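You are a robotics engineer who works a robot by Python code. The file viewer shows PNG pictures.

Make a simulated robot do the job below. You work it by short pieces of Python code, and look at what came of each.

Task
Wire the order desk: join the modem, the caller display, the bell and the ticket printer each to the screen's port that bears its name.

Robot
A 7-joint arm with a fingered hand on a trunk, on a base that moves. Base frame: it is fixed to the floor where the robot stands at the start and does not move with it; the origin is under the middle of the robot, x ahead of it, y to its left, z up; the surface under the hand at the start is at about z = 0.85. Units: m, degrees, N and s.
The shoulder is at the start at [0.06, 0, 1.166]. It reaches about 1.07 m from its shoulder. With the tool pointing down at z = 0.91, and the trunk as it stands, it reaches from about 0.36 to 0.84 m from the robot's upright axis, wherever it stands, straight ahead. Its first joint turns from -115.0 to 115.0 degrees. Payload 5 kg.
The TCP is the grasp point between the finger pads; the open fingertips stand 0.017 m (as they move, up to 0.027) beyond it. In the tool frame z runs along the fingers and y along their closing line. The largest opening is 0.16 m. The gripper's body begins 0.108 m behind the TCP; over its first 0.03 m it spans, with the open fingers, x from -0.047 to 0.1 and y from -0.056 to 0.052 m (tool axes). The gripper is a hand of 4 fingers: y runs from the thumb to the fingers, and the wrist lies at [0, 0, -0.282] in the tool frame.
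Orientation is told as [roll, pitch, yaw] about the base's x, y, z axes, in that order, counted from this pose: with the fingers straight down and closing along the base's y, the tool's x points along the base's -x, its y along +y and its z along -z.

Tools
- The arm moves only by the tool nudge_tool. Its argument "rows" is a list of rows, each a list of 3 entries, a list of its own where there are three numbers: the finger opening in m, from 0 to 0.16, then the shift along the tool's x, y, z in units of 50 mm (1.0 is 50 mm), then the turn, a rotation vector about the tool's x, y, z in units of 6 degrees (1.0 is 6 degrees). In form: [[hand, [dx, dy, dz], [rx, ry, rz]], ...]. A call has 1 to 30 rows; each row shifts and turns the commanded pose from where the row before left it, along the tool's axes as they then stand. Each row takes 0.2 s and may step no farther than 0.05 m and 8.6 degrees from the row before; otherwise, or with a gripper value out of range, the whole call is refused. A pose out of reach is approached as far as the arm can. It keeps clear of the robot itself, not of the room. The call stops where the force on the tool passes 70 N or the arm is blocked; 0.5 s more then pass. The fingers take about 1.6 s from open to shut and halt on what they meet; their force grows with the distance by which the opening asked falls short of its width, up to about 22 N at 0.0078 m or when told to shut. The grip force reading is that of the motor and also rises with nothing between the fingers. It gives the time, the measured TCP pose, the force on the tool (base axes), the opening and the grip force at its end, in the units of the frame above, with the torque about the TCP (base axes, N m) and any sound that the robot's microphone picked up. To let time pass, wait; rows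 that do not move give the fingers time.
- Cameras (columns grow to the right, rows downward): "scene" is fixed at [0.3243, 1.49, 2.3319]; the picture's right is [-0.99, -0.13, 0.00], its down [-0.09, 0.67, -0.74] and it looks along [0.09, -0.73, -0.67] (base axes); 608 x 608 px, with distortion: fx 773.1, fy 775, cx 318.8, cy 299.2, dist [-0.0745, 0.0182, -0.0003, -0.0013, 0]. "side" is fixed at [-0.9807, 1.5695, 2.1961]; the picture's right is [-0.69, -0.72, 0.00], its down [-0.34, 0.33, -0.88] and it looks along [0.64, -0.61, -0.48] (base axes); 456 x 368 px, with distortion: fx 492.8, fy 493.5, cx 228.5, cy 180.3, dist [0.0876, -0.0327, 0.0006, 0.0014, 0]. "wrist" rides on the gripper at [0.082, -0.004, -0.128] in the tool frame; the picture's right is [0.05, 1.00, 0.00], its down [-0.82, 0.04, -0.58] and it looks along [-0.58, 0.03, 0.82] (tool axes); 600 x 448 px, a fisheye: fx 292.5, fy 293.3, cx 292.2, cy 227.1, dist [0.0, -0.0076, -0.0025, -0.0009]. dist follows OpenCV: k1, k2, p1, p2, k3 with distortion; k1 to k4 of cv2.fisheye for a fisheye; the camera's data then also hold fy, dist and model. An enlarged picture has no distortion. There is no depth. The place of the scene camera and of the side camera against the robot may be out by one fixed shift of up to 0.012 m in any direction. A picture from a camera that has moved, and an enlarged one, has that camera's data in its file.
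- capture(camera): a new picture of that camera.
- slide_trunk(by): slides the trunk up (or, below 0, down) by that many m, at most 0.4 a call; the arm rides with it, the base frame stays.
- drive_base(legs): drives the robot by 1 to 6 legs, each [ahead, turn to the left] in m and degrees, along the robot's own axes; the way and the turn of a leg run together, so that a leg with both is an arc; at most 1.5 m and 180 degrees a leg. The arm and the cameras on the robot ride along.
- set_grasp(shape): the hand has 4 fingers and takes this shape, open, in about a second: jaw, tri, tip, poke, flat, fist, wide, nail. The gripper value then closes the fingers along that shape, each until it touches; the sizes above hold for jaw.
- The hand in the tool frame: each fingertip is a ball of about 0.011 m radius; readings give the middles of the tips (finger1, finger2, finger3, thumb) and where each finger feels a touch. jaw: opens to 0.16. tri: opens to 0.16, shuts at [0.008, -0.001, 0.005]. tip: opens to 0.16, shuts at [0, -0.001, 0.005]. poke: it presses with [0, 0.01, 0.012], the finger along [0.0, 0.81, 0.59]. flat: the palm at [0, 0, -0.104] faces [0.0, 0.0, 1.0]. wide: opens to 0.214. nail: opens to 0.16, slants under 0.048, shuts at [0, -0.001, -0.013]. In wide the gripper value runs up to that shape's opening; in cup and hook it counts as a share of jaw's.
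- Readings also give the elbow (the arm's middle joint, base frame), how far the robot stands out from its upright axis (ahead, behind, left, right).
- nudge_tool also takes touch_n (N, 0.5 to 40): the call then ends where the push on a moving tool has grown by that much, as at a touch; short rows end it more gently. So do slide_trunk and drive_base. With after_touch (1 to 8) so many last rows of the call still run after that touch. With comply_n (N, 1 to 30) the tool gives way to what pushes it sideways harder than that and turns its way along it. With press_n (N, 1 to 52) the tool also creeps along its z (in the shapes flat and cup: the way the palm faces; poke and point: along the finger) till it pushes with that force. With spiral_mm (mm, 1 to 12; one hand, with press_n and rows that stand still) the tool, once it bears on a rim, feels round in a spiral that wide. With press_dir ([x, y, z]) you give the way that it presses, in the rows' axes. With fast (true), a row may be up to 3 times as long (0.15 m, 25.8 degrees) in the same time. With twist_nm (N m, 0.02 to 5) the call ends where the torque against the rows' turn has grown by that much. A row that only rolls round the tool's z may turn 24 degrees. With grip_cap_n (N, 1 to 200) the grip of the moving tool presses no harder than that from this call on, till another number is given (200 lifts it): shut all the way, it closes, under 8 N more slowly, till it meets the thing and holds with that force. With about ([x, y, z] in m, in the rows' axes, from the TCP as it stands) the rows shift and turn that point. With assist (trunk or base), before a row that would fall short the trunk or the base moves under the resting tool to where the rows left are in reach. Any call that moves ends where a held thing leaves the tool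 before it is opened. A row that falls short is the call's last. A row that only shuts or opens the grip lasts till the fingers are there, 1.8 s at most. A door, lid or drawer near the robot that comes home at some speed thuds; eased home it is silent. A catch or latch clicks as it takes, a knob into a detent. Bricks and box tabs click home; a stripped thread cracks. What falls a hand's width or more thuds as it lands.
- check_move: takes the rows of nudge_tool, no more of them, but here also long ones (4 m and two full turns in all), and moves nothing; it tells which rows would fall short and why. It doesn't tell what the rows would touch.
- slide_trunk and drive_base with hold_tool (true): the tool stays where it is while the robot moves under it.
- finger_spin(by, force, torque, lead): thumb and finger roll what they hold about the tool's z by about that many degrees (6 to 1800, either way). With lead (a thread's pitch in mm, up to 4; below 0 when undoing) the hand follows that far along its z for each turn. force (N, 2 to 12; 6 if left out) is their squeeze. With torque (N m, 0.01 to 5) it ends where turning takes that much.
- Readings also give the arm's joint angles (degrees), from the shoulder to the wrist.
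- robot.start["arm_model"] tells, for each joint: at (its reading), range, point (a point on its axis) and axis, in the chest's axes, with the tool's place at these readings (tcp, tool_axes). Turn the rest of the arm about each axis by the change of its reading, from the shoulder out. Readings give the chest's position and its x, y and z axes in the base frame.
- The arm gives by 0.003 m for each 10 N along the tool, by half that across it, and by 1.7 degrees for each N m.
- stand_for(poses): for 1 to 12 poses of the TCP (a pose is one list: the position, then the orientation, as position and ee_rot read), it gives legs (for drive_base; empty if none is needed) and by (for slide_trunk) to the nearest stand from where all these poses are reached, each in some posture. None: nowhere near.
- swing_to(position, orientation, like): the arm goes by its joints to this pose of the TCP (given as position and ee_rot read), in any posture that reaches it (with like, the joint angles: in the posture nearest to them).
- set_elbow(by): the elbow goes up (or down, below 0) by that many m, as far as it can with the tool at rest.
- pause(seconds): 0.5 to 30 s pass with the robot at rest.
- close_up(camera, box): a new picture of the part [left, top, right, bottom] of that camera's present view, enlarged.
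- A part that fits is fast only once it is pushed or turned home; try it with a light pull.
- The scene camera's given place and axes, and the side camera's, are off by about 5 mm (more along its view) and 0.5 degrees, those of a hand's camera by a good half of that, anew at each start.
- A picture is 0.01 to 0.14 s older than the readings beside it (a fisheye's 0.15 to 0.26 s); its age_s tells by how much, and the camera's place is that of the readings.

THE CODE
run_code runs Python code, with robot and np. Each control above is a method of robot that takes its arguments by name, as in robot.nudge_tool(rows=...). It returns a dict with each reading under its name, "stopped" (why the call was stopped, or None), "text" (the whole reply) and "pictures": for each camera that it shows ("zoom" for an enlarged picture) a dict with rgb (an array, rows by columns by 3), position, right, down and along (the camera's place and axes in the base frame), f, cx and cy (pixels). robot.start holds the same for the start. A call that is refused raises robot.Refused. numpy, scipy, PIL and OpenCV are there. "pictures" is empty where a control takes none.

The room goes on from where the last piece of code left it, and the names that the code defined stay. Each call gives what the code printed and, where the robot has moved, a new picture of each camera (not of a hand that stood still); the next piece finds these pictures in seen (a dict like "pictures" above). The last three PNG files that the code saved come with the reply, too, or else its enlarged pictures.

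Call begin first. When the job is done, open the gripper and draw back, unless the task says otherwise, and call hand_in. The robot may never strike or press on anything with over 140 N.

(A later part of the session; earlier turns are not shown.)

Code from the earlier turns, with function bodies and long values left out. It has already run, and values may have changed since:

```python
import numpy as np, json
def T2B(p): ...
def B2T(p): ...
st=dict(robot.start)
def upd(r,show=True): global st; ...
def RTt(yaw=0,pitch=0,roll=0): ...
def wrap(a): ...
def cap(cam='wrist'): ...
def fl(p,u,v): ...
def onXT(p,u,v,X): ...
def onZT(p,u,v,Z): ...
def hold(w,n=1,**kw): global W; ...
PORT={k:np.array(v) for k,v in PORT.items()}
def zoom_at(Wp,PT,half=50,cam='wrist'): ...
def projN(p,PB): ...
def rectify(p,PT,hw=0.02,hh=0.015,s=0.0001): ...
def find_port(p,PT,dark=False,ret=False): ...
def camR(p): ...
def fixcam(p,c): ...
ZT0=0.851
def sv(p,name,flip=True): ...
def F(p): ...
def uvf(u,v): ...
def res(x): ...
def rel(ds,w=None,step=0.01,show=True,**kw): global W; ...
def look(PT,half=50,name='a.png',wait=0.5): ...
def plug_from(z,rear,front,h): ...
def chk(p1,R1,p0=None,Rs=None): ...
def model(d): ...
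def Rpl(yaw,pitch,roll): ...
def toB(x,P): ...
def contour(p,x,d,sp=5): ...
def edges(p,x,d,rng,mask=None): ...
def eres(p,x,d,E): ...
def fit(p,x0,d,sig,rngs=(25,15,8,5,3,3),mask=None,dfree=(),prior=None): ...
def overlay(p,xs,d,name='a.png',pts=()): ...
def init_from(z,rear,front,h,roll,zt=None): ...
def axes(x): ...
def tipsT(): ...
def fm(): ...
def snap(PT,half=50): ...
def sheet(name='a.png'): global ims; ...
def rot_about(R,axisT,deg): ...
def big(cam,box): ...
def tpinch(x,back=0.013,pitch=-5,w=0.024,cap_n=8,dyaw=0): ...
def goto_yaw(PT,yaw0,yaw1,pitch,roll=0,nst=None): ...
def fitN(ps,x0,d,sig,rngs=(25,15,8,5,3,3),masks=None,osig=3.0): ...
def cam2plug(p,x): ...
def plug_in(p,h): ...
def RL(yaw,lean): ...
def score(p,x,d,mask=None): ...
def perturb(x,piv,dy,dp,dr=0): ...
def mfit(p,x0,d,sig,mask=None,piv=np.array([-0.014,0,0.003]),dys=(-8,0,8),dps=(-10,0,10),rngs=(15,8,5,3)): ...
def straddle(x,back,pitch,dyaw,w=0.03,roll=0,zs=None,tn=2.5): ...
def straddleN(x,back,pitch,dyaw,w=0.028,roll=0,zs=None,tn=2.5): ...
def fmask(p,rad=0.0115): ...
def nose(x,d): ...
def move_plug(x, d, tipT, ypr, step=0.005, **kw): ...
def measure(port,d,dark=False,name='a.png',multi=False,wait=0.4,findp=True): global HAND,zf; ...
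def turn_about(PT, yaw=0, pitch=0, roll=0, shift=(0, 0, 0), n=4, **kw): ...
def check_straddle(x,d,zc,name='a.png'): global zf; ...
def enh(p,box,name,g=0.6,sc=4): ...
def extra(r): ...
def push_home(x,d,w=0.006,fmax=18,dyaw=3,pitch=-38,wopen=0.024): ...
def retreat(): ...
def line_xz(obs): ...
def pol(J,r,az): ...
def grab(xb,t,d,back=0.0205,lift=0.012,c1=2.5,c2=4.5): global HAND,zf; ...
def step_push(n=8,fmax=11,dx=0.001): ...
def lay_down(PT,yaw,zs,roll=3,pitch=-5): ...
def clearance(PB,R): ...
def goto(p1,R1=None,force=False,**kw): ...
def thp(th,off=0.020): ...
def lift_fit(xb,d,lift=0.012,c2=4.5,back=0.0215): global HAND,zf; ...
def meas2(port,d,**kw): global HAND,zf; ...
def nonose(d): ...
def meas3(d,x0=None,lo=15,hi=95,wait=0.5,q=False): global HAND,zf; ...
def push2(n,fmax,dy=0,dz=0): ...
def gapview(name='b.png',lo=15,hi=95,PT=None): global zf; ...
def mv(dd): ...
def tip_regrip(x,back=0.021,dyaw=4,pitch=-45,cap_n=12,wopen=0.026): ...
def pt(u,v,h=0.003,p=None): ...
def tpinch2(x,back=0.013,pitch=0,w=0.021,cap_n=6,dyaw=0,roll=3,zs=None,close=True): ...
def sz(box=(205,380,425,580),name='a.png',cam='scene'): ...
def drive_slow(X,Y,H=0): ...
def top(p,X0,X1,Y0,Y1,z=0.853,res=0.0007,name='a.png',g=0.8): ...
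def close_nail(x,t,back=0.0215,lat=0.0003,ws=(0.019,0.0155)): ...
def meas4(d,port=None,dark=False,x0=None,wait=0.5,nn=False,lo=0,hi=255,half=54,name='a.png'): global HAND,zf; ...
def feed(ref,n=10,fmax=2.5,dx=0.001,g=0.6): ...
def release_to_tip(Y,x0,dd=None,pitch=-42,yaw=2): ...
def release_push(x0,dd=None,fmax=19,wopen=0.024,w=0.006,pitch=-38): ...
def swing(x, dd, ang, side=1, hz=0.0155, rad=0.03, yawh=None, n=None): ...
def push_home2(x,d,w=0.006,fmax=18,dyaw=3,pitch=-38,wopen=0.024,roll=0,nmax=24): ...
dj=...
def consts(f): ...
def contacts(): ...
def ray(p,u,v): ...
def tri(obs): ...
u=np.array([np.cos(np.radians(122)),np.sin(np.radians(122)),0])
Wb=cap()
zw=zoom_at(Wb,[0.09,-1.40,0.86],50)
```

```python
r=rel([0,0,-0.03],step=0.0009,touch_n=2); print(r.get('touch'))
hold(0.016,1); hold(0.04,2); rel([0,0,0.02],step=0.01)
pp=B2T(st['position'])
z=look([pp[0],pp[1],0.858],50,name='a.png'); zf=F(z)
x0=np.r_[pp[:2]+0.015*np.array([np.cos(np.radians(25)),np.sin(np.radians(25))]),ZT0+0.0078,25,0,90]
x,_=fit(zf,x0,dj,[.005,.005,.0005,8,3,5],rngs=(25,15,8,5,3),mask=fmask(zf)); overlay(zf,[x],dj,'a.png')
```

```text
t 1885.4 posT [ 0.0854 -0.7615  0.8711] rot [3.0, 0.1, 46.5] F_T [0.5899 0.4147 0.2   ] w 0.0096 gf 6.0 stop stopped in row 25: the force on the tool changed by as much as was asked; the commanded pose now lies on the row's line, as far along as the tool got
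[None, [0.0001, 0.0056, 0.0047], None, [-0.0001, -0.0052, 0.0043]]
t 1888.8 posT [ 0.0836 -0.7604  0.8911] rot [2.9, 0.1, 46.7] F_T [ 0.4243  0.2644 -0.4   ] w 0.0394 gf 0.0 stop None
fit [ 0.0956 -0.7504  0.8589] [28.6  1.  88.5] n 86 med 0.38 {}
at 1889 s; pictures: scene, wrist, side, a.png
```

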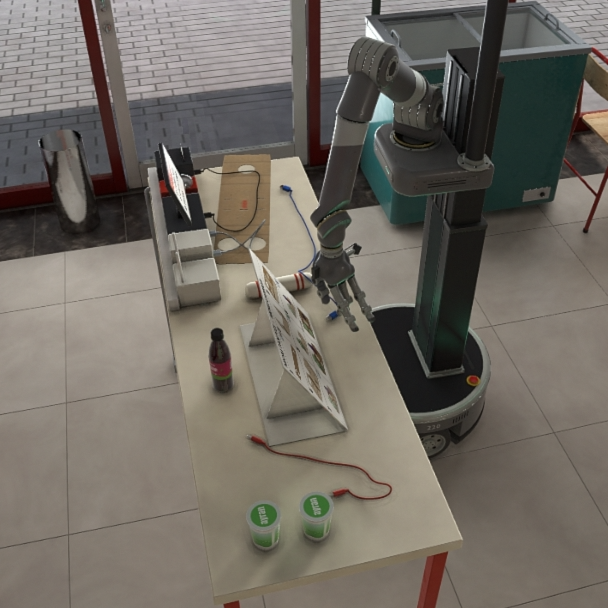

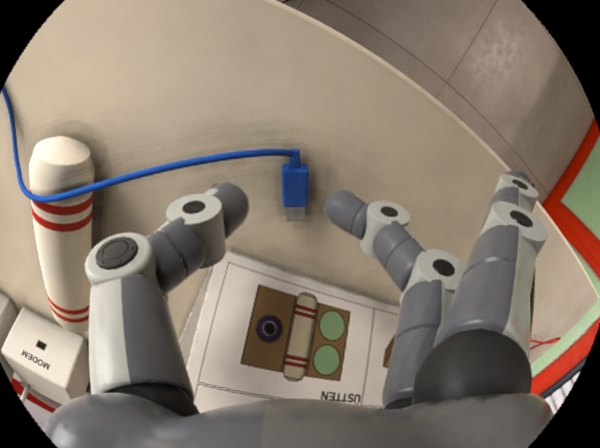

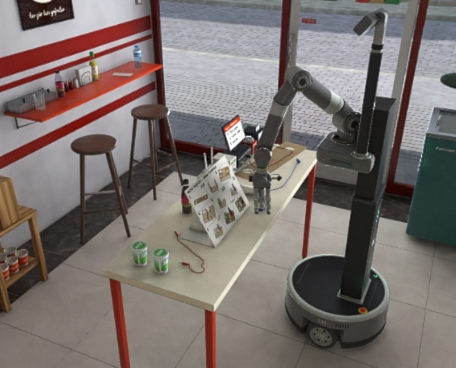

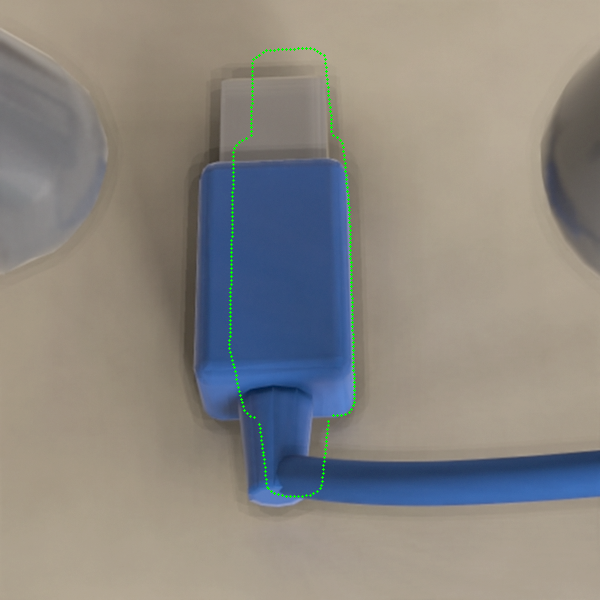

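```python
x0=init_from(zf,(272,362),(272,162),0.0115,0)
x,_=fit(zf,x0,dj,[.005,.005,.0005,8,3,5],rngs=(15,8,5,3),mask=fmask(zf)); overlay(zf,[x],dj,'c.png'); xB=x.copy()
goto(T2B([0.05,-0.80,0.98]),RTt(25,0,3),step=0.02,show=False)
goto(T2B([0.04,-0.92,1.03]),RTt(25,0,3),step=0.03,show=False)
upd(robot.set_grasp(shape='nail'),False); W=0.16; hold(0.028,3)
goto(T2B([0.06,-0.77,0.96]),RTt(27,-2,3),step=0.03,show=False)
straddleN(xB,0.0215,-2,1,roll=3,tn=2)
xB,t=check_straddle(xB,dj,ZT0+0.0058,name='b.png')
```

```text
fit [ 0.0941 -0.7489  0.8568] [29.   3.1 -0.9] n 202 med 0.46 {}
t 1903.6 posT [ 0.0764 -0.7568  0.8486] rot [3.5, -2.2, 51.1] F_T [ 0.7572 -1.3663  0.5   ] w 0.029 gf 0.1 stop stopped in row 11: the force on the tool changed by as much as was asked; the commanded pose now lies on the row's line, as far along as the tool got
[None, None, None, [-0.0003, -0.027, -0.0008]]
fit [ 0.0935 -0.7487  0.8567] [28.8  1.9 -0.3] n 233 med 0.45 {}
tips in plug yaw frame [-0.0223  0.0252  0.0066] [-0.0211 -0.0269  0.0052] mid [-0.0217 -0.0009  0.0059]
at 1904 s; pictures: scene, wrist, side, c.png, b.png
```

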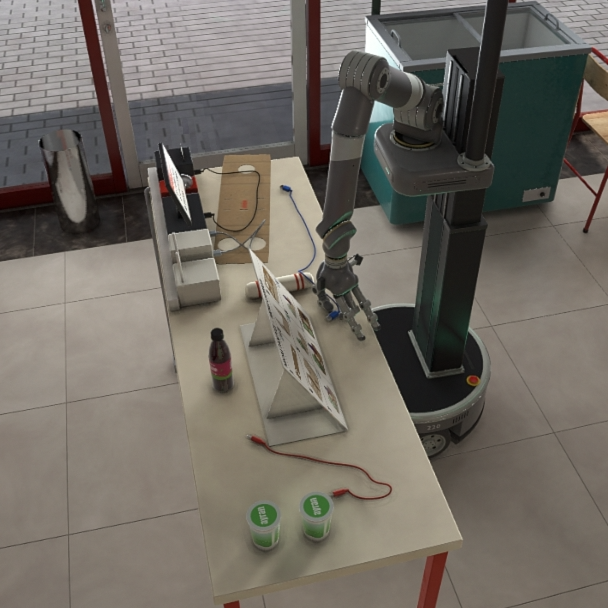

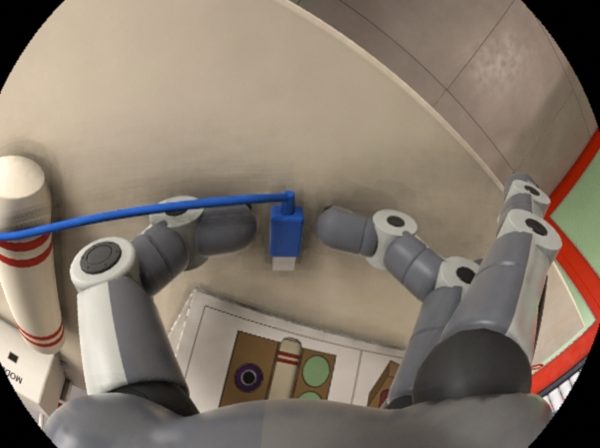

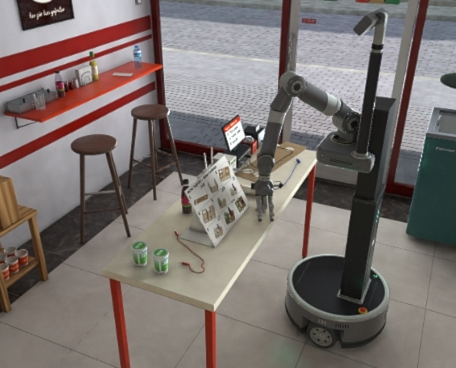

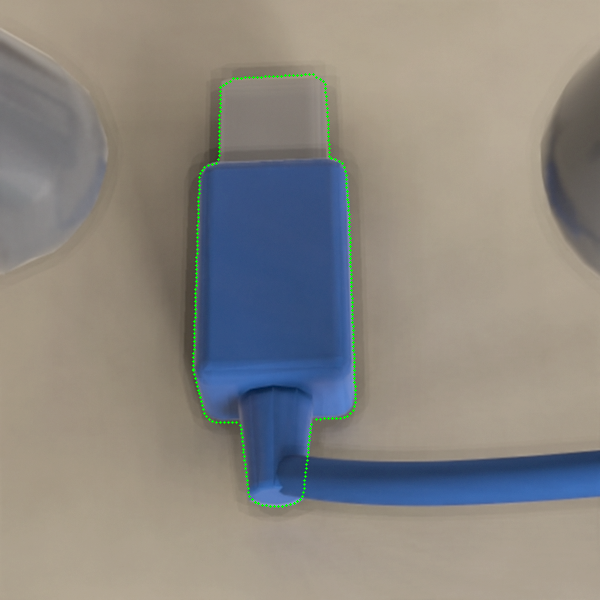

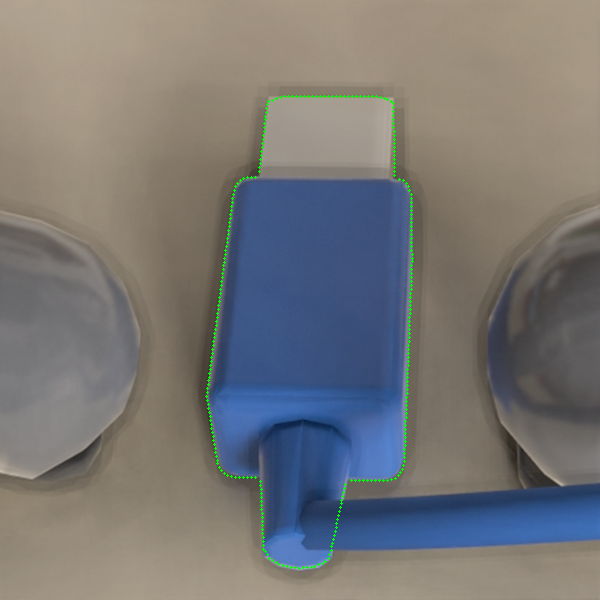

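```python
close_nail(xB,t,back=0.017)
x2=lift_fit(xB,dj,back=0.017)
```

```text
F [0.3 0.4 1.5] touch [None, None, None, [-0.0005, -0.027, -0.0021]] w 0.0286 f2 [ 0.0673 -0.7339  0.8631]
t 1909.2 posT [ 0.0797 -0.7545  0.8498] rot [3.5, -2.1, 51.2] F_T [ 0.0209 -0.2226  0.5   ] w 0.014 gf 2.2 stop None
[None, [0.0002, 0.0064, -0.0126], None, [0.0002, -0.0085, -0.0133]]
t 1910.0 posT [ 0.0792 -0.7537  0.8612] rot [3.5, -2.1, 51.1] F_T [-0.1294 -0.0571 -0.1   ] w 0.0141 gf 2.8 stop None
[None, [0.0002, 0.0077, -0.0111], None, [0.0001, -0.0086, -0.0122]] 0.013
  score 120.1 [ 0.0935 -0.7474  0.8673] [29.3  2.1  1.3]
  score 119.7 [ 0.0936 -0.7474  0.8672] [29.3  2.   1.3]
  score 119.3 [ 0.0935 -0.7474  0.8673] [29.3  2.1  1.3]
[[-0.0469  0.1043 -0.0048]
 [-0.0154  0.0174  0.0072]
 [ 0.0123  0.1131  0.0042]
 [-0.0156 -0.0179  0.006 ]] [ 3.5 -2.1 29.9]
at 1911 s; pictures: scene, wrist, side, a.png
```

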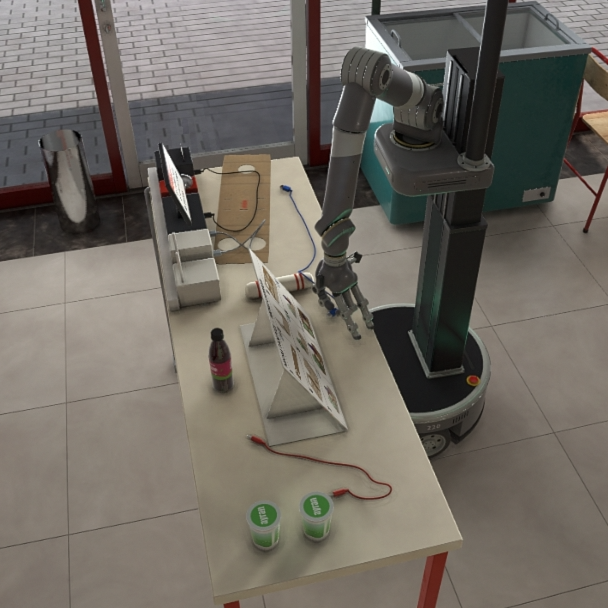

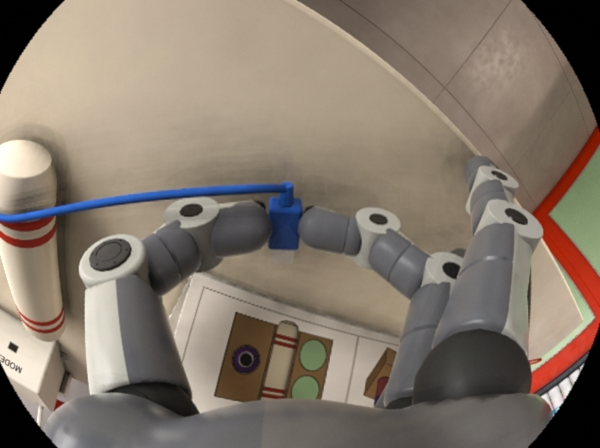

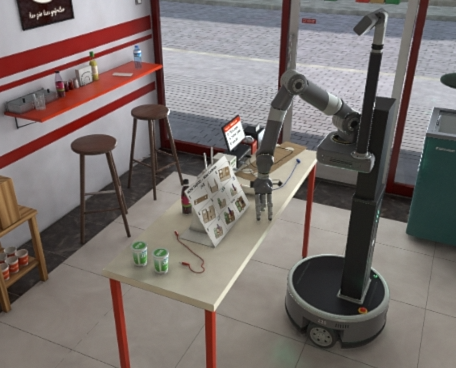

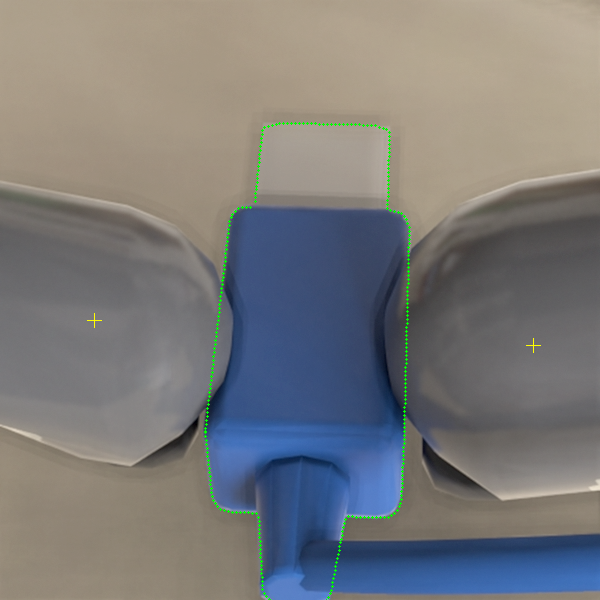

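```python
goto(T2B([0.07,-0.78,0.97]),RTt(25,-2,3),step=0.012,show=False)
goto(T2B([0.09,-0.92,1.06]),RTt(15,-2,3),step=0.012,show=False)
goto(T2B([0.18,-0.99,1.06]),RTt(5,-2,3),step=0.012,show=False)
goto(T2B([0.29,-0.98,0.99]),RTt(2,-3,2),step=0.012,show=False)
goto(T2B([0.325,-0.947,0.93]),RTt(1,-4,2),step=0.01)
x,P=meas4(dj,port='M',dark=True)
z=sz((160,170,340,350),'b.png')
```

```text
t 1924.1 posT [ 0.3245 -0.9465  0.9294] rot [2.1, -3.7, 22.2] F_T [ 0.213  -0.8334  0.    ] w 0.013 gf 4.3 stop None
port [ 0.3785 -0.9573  0.8834] [180.  84.] 90.0
plug [ 0.34   -0.9489  0.9356] [0.1 1.  0.1] nose [ 0.353  -0.9489  0.9354] f3 0.3621 hand [ 2.1 -3.8  1.1] pads [-15.6   7.9 -15.6   6.7]
at 1925 s; pictures: scene, wrist, side, a.png, b.png
```

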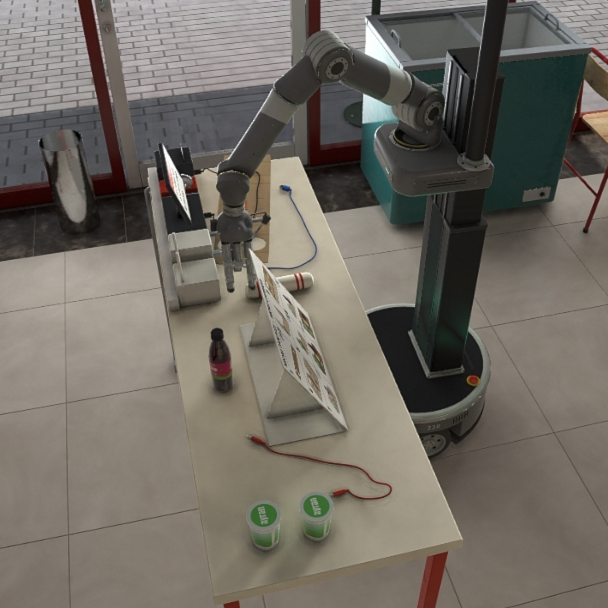

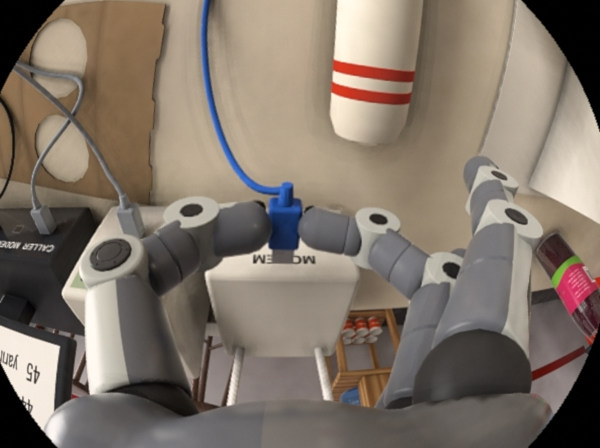

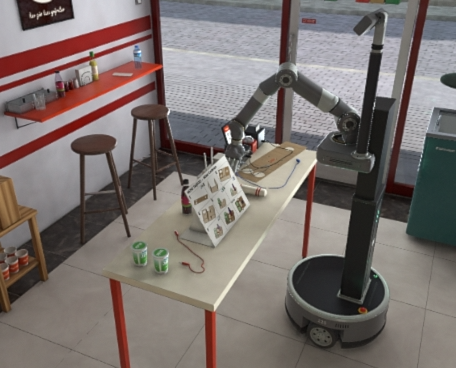

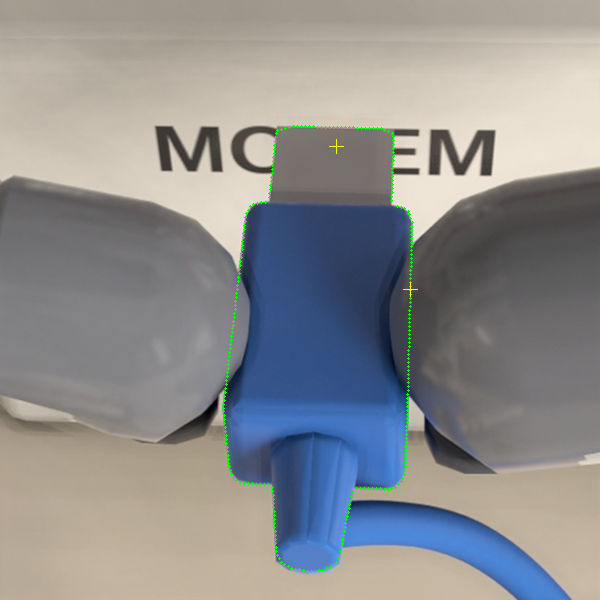

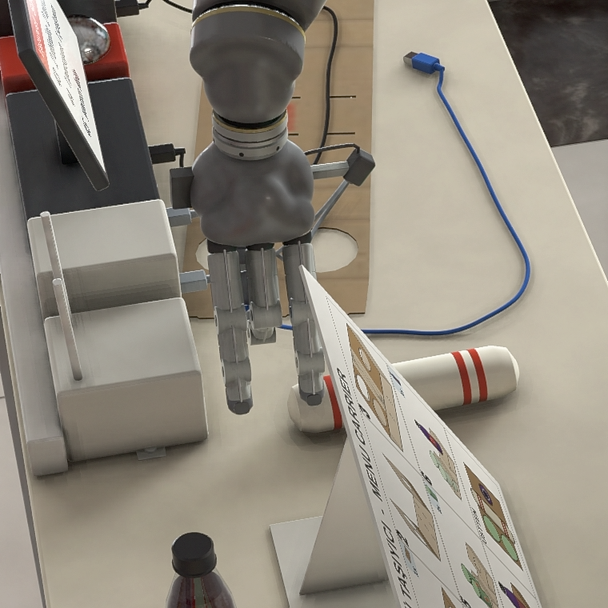

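```python
z0=zf
move_plug(x,dj,[0.359,-0.946,0.891],(0,0,0),touch_n=3)
x,P=meas4(dj,port='M',dark=True)
Wb=cap(); zp1=F(zoom_at(Wb,[0.3785,-0.946,0.895],50)); sv(zp1,'b.png')
```

```text
t 1927.1 posT [ 0.3286 -0.9421  0.8851] rot [2.4, -4.8, 22.1] F_T [ 0.8657 -1.0866  0.2   ] w 0.013 gf 4.7 stop None
port [ 0.3785 -0.9461  0.8881] [ 94. 132.] 90.0
plug [ 0.345  -0.9437  0.8905] [0.1 0.  0.3] nose [ 0.358  -0.9437  0.8905] f3 0.3658 hand [ 2.4 -4.8  1. ] pads [-17.    8.7 -17.    7.5]
at 1928 s; pictures: scene, wrist, side, a.png, b.png
```

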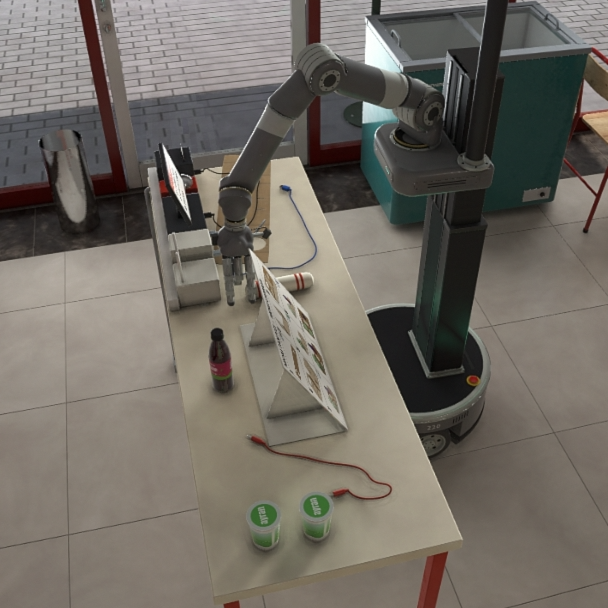

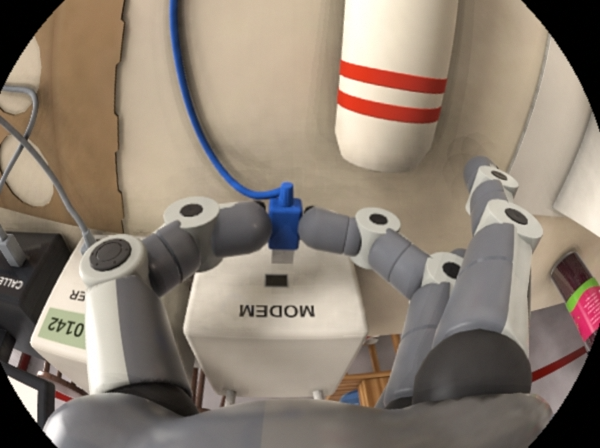

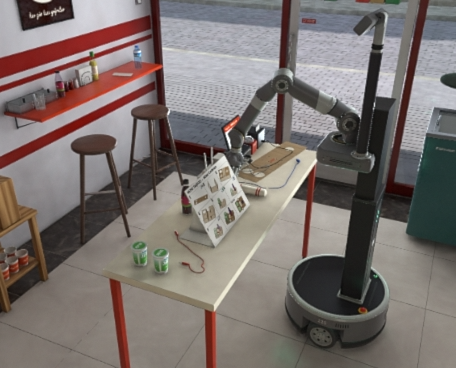

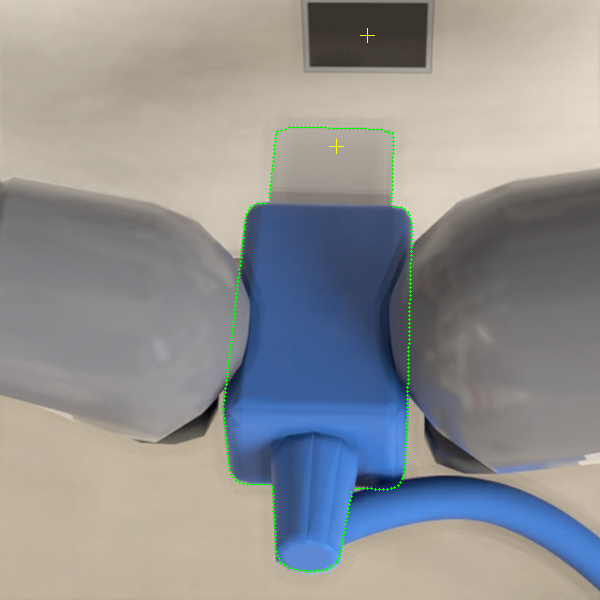

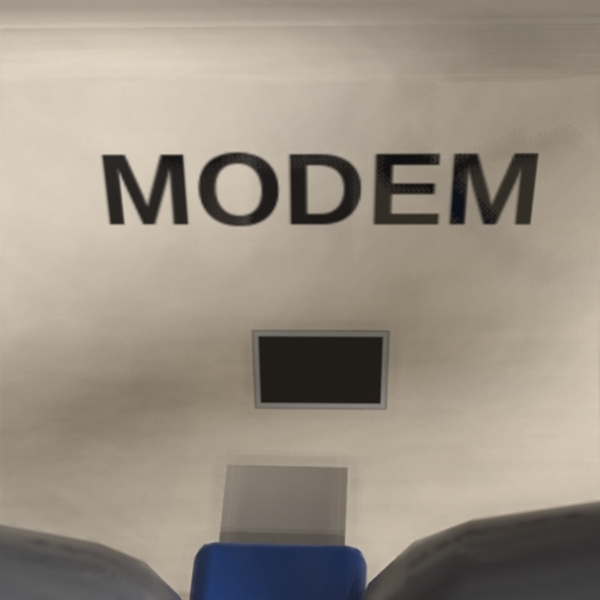

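```python
for a_,b_ in [((155,126),(102,155)),((160,171),(108,225)),((496,130),(539,153)),((493,175),(533,224))]:
    print(tri([(z0,*uvf(*a_)),(zp1,*uvf(*b_))]))
for X in (0.376,0.3785):
    c=[onXT(zp1,*uvf(*q),X) for q in [(252,330),(390,331),(255,408),(386,409)]]
    print(X,np.mean(c,0),c[0][1]-c[1][1],c[2][1]-c[3][1],c[0][2]-c[2][2],c[1][2]-c[3][2])
```

```text
[ 0.375  -0.9257  0.9163]
[ 0.3751 -0.9255  0.9085]
[ 0.3757 -0.9665  0.9164]
[ 0.376  -0.9667  0.9085]
0.376 [ 0.376  -0.9462  0.8901] 0.014243922886693516 0.01416574857899 0.010541878206397737 0.010476544944816535
0.3785 [ 0.3785 -0.9462  0.8881] 0.014506613127950874 0.01442699710872497 0.010736294348030473 0.010669756192938973
at 1928 s; pictures: none, as the robot has not moved
```

```python
PORT['M']=np.array([0.376,-0.9462,0.890])
move_plug(x,dj,[0.367,-0.9462,0.890],(1,0,0))
x,P=meas4(dj,port='M',dark=True)
e=P-nose(x,dj); print('err',e)
```

```text
t 1928.4 posT [ 0.3386 -0.9445  0.884 ] rot [1.8, -4.5, 23.0] F_T [-0.2226 -0.0209  0.1   ] w 0.013 gf 4.7 stop None
port [ 0.376  -0.9453  0.8907] [ 93. 131.] 89.1
plug [ 0.3553 -0.9463  0.8907] [ 0.9 -0.8 -0.1] nose [ 0.3683 -0.9461  0.8909] f3 0.3743 hand [ 1.9 -4.7  1.8] pads [-17.1   7.5 -17.2   6.3]
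err [ 0.0077  0.0008 -0.0001]
at 1929 s; pictures: scene, wrist, side, a.png
```

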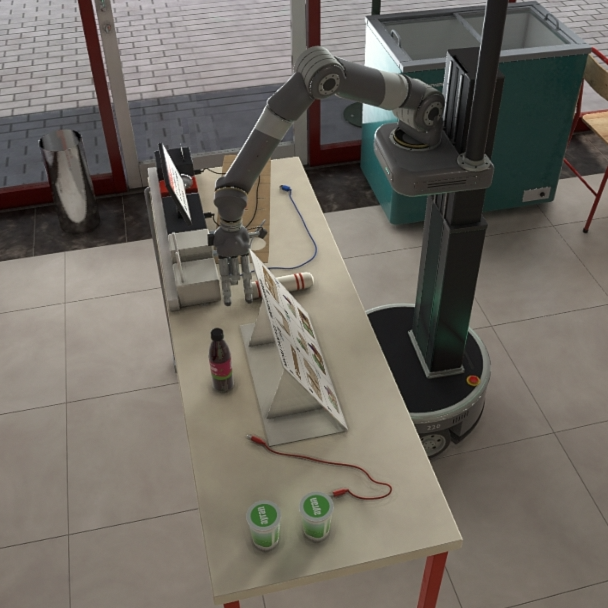

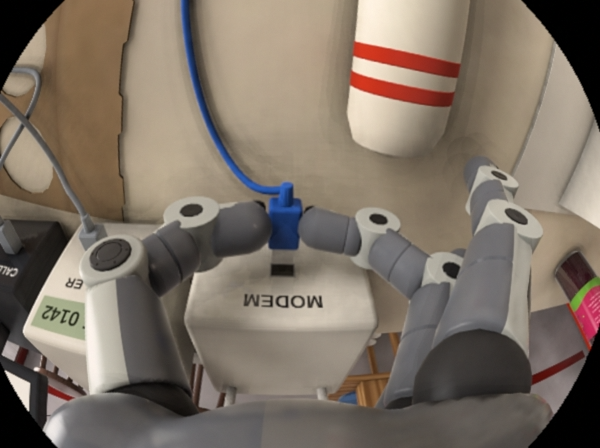

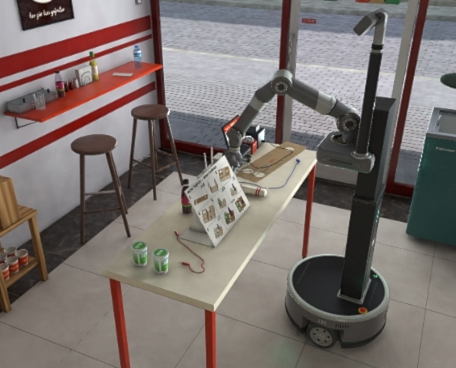

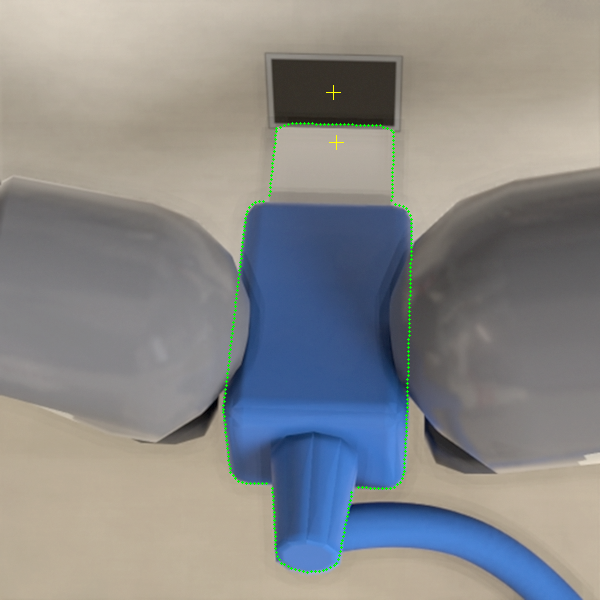

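```python
hold(0.0,2,grip_cap_n=7)
mv([0.002,0.0007,0]); mv([0.002,0,0])
x,_=meas4(dj,name='b.png')
for i in range(12):
    f=mv([0.001,0,0])
    if f[0]<-3: break
x,_=meas4(dj,nn=True)
```

```text
[ 0.3411 -0.9441  0.8846] [-0.1  0.1  0.6] w 0.0119 [ 0.3399 -0.9365  0.896 ] [ 0.3402 -0.9519  0.897 ]  []
   [ 0.3425 -0.9442  0.8821] [ 0.3 -0.4 -0.7] w 0.0111 [ 0.3419 -0.9365  0.8921] [ 0.342  -0.9528  0.8936]  []
plug [ 0.3591 -0.9465  0.8892] [ 0.8 -0.  -4.3] nose [ 0.3721 -0.9463  0.8892] f3 0.3785 hand [ 1.9 -4.7  1.8] pads [-18.1   6.8 -17.2   4.6]
   [ 0.3424 -0.9466  0.8835] [ 0.6  0.3 -0.6] w 0.0112 [ 0.3415 -0.9401  0.8943] [ 0.3413 -0.9554  0.895 ]  []
   [ 0.3447 -0.9458  0.8826] [ 0.6 -0.   0.3] w 0.0112 [ 0.3442 -0.939   0.894 ] [ 0.3444 -0.955   0.8945]  []
   [ 0.345  -0.945   0.8838] [ 0.8 -0.8 -0.5] w 0.0112 [ 0.3441 -0.9383  0.8948] [ 0.344  -0.9539  0.8952]  []
   [ 0.3468 -0.9464  0.8838] [-0.9  0.   0. ] w 0.0112 [ 0.3455 -0.9397  0.8954] [ 0.3461 -0.9554  0.8956]  []
   [ 0.3472 -0.9446  0.8848] [0.1 0.1 0. ] w 0.0112 [ 0.3469 -0.9379  0.8953] [ 0.3459 -0.9538  0.8964]  []
   [ 0.3496 -0.9439  0.8833] [-0.6  0.4 -0.3] w 0.0112 [ 0.3482 -0.9373  0.8942] [ 0.3498 -0.9536  0.8945]  []
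   [ 0.3496 -0.944   0.8833] [ 0.2  0.2 -0.5] w 0.0112 [ 0.3485 -0.9372  0.8949] [ 0.3496 -0.9533  0.8945]  []
   [ 0.3498 -0.944   0.8845] [-2.2  0.   0.3] w 0.0113 [ 0.349  -0.9378  0.8957] [ 0.3484 -0.9525  0.8965]  []
   [ 0.351  -0.9454  0.8843] [-2.8 -0.3  0.9] w 0.0113 [ 0.3502 -0.9388  0.8951] [ 0.3501 -0.9546  0.8957]  []
   [ 0.3523 -0.9457  0.8852] [-2.2 -0.2 -0.2] w 0.0113 [ 0.3511 -0.9394  0.8958] [ 0.3515 -0.9552  0.8963]  []
   [ 0.3528 -0.9455  0.8853] [-5.6 -1.6  0.9] w 0.0116 [ 0.352  -0.9389  0.8957] [ 0.3522 -0.9552  0.8969]  []
plug [ 0.3689 -0.9445  0.8905] [ 0.1 -0.  -1.3] nose [ 0.3819 -0.9445  0.8905] f3 0.3889 hand [ 1.9 -4.7  1.7] pads [-17.8   7.2 -16.7   5.8]
at 1944 s; pictures: scene, wrist, side, b.png, a.png
```

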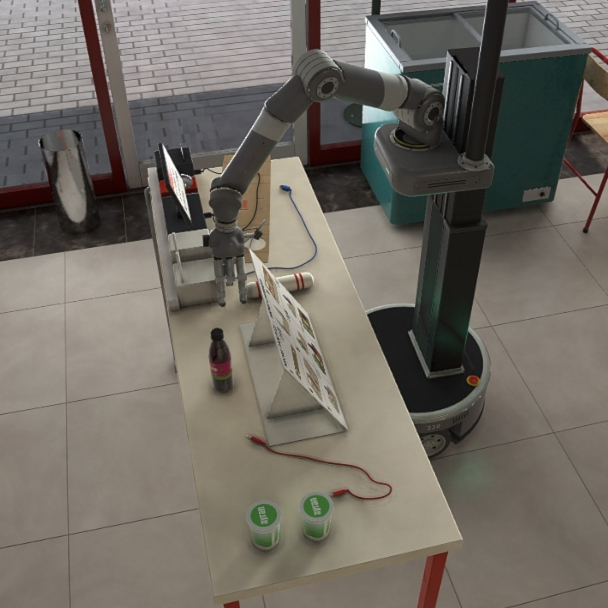

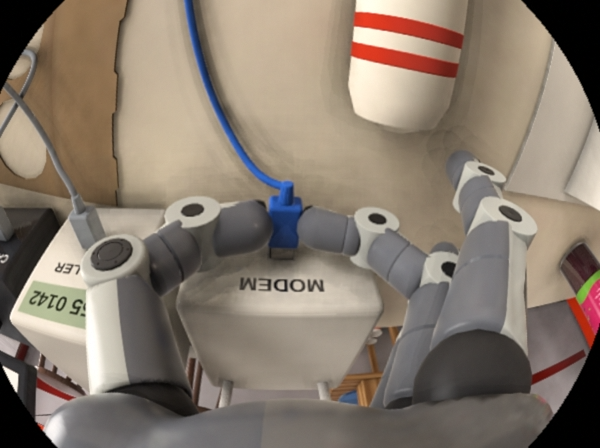

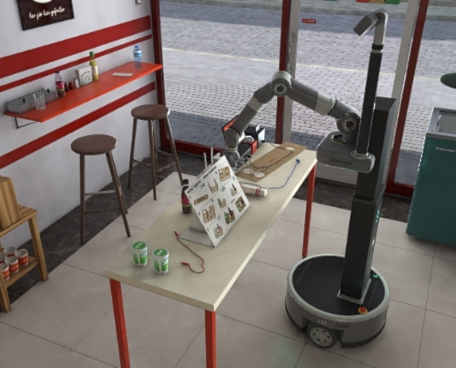

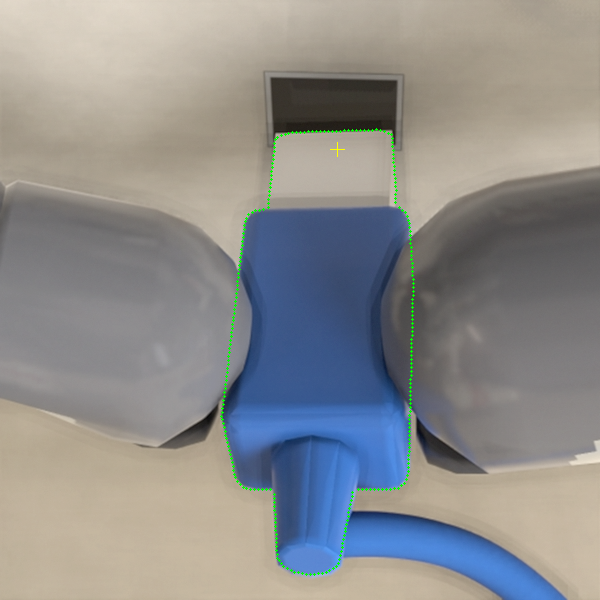

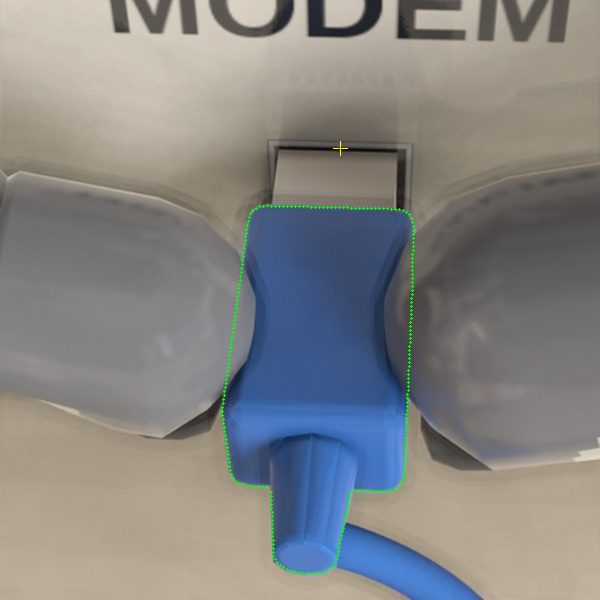

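```python
mv([-0.0012,-0.0005,-0.0003])
xk=x.copy()
x=release_to_tip(-0.946,xk,dj,pitch=-45,yaw=1)
```

```text
[ 0.3525 -0.944   0.8836] [-1.4 -0.3  0.7] w 0.0116 [ 0.3503 -0.9366  0.8948] [ 0.352  -0.9544  0.8951]  []
   F [-0.3  0.  -0.4] touch None w 0.0159 f2 [ 0.3508 -0.9262  0.8942]
t 1950.6 posT [ 0.3096 -0.9477  0.9601] rot [-0.2, -45.1, 22.4] F_T [ 0.6374 -0.569   0.    ] w 0.0226 gf 0.1 stop None
t 1956.3 posT [ 0.3423 -0.9467  0.9157] rot [0.0, -45.2, 22.4] F_T [0.4243 0.2644 0.    ] w 0.0281 gf 0.0 stop None
plug [ 0.3675 -0.9452  0.891 ] [ 1.6 -2.2 -0.4] nose [ 0.3804 -0.9449  0.8915] f3 0.3589 hand [ -0.1 -45.1   1.2] pads [-20.   21.1 -22.5  22.6]
at 1957 s; pictures: scene, wrist, side, a.png
```

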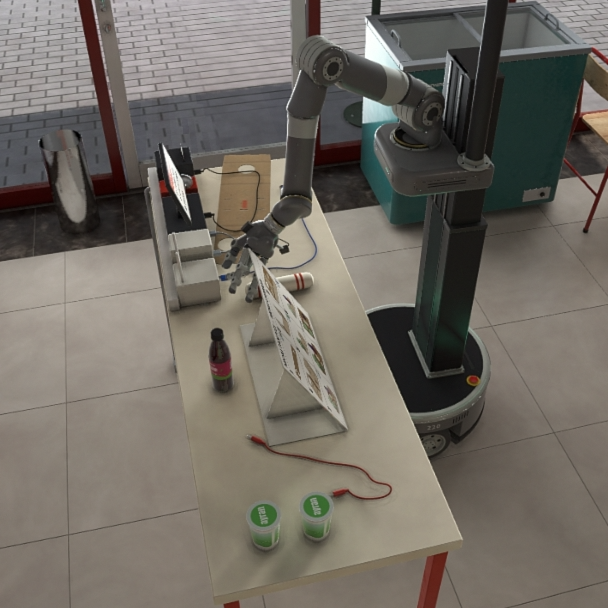

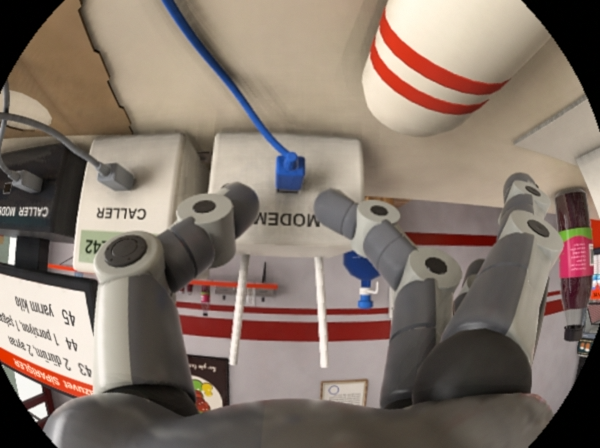

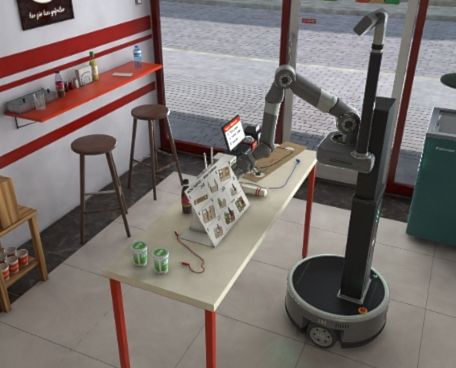

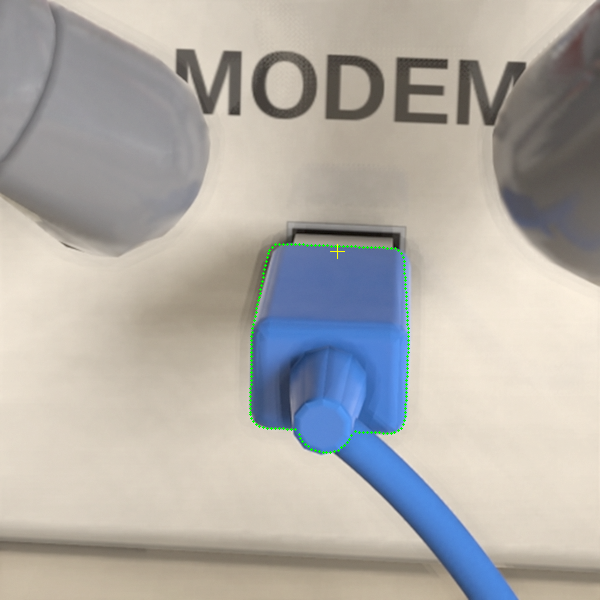

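```python
tip_regrip(x,back=0.0195,dyaw=1.5,pitch=-45,cap_n=11,wopen=0.026)
x,_=meas4(dj,nn=True,x0=x,name='b.png')
for i in range(5): f=mv([-0.002,0,0])
x,_=meas4(dj,nn=True)
```

```text
t 1959.4 posT [ 0.3446 -0.9444  0.8939] rot [0.0, -44.6, 22.8] F_T [-1.2064 -0.0684  0.6   ] w 0.028 gf 0.0 stop None
err [-0.     -0.0007 -0.0001]
   F [-0.3  0.4  0.2] touch [None, [0.0004, 0.0079, 0.0061], None, [-0.0001, -0.0083, 0.0042]] w 0.0142 f2 [ 0.3479 -0.9285  0.8894]
   F [-0.2  0.8  0.5] touch [None, [-0.0007, 0.0088, 0.006], None, [0.0002, -0.0077, 0.0042]] w 0.0134 f2 [ 0.3476 -0.9289  0.8897]
plug [ 0.3682 -0.9457  0.8902] [ 2.3 -2.  -0.6] nose [ 0.3812 -0.9452  0.8907] f3 0.3764 hand [ -0.1 -44.5   1.7] pads [-19.9   0.3 -21.9   1.9]
   [ 0.3435 -0.9472  0.895 ] [ 3.   0.1 -0.8] w 0.0135 [ 0.3476 -0.939   0.8907] [ 0.3466 -0.9553  0.8917]  []
   [ 0.3392 -0.9443  0.8934] [ 0.4 -0.4  0.6] w 0.0136 [ 0.3436 -0.9361  0.8897] [ 0.3425 -0.9521  0.8907]  []
   [ 0.3376 -0.9448  0.8936] [ 0.5 -0.5 -0.1] w 0.0136 [ 0.3412 -0.937   0.8887] [ 0.3407 -0.9529  0.8911]  []
   [ 0.3351 -0.9465  0.8952] [ 0.3  0.4 -0.5] w 0.0136 [ 0.3386 -0.9384  0.8903] [ 0.3379 -0.954   0.8914]  []
   [ 0.334  -0.9445  0.8941] [ 0.5 -0.4  1.1] w 0.0136 [ 0.3384 -0.936   0.8902] [ 0.3377 -0.9522  0.8912]  []
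plug [ 0.3567 -0.945   0.8922] [ 3.5 -1.4 -1.1] nose [ 0.3697 -0.9442  0.8925] f3 0.366 hand [ -0.1 -44.5   1.7] pads [-18.5  -0.8 -21.2   0.5]
at 1971 s; pictures: scene, wrist, side, b.png, a.png
```

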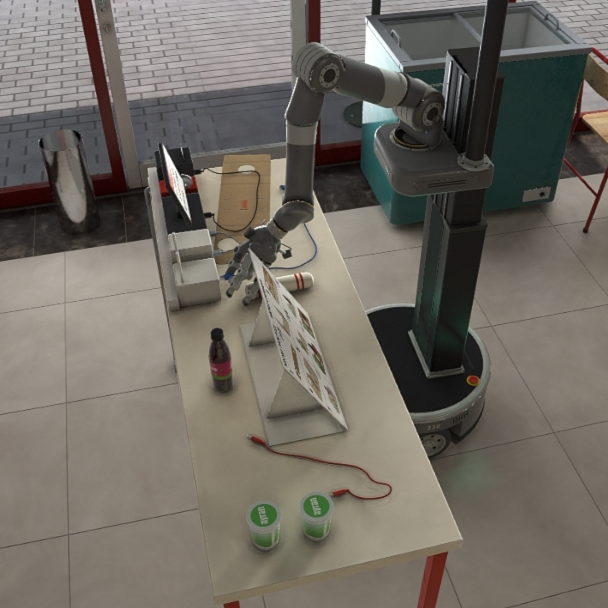

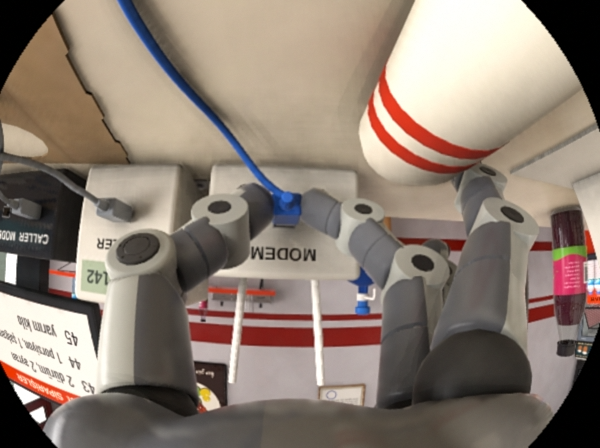

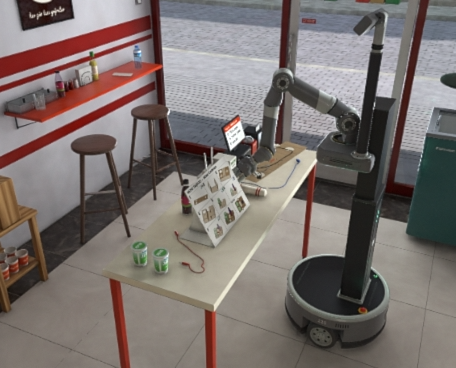

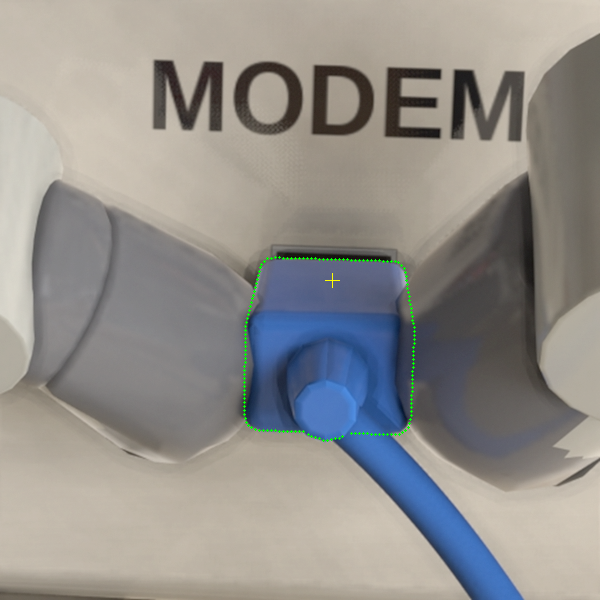

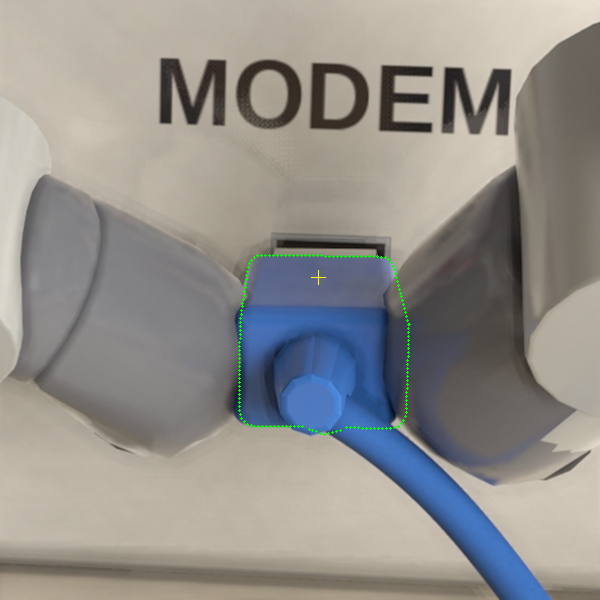

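```python
goto(T2B([0.33,-0.947,0.95]),RTt(1,-45,0),step=0.01,show=False)
goto(T2B([0.31,-1.05,0.975]),RTt(1,-45,0),step=0.012,show=False)
goto(T2B([0.31,-1.21,0.965]),RTt(0,-45,0),step=0.012,show=False)
goto(T2B([0.325,-1.21,0.93]),RTt(0,-45,0),step=0.008)
x,P=meas4(dj,nn=False)
Wb=cap(); zp0=F(zoom_at(Wb,[0.3785,-1.21,0.895],70)); sv(zp0,'b.png')
z=sz((160,140,340,320),'c.png')
```

```text
t 1979.1 posT [ 0.3264 -1.2093  0.9311] rot [0.3, -45.1, 20.8] F_T [ 0.4453  0.0418 -0.5   ] w 0.0136 gf 10.4 stop None
plug [ 0.3484 -1.2087  0.9282] [-1.4 -2.3 -1.7] nose [ 0.3614 -1.209   0.9288] f3 0.3612 hand [  0.3 -45.1  -0.4] pads [-18.8   0.6 -19.6   1.2]
at 1980 s; pictures: scene, wrist, side, a.png, b.png, c.png
```

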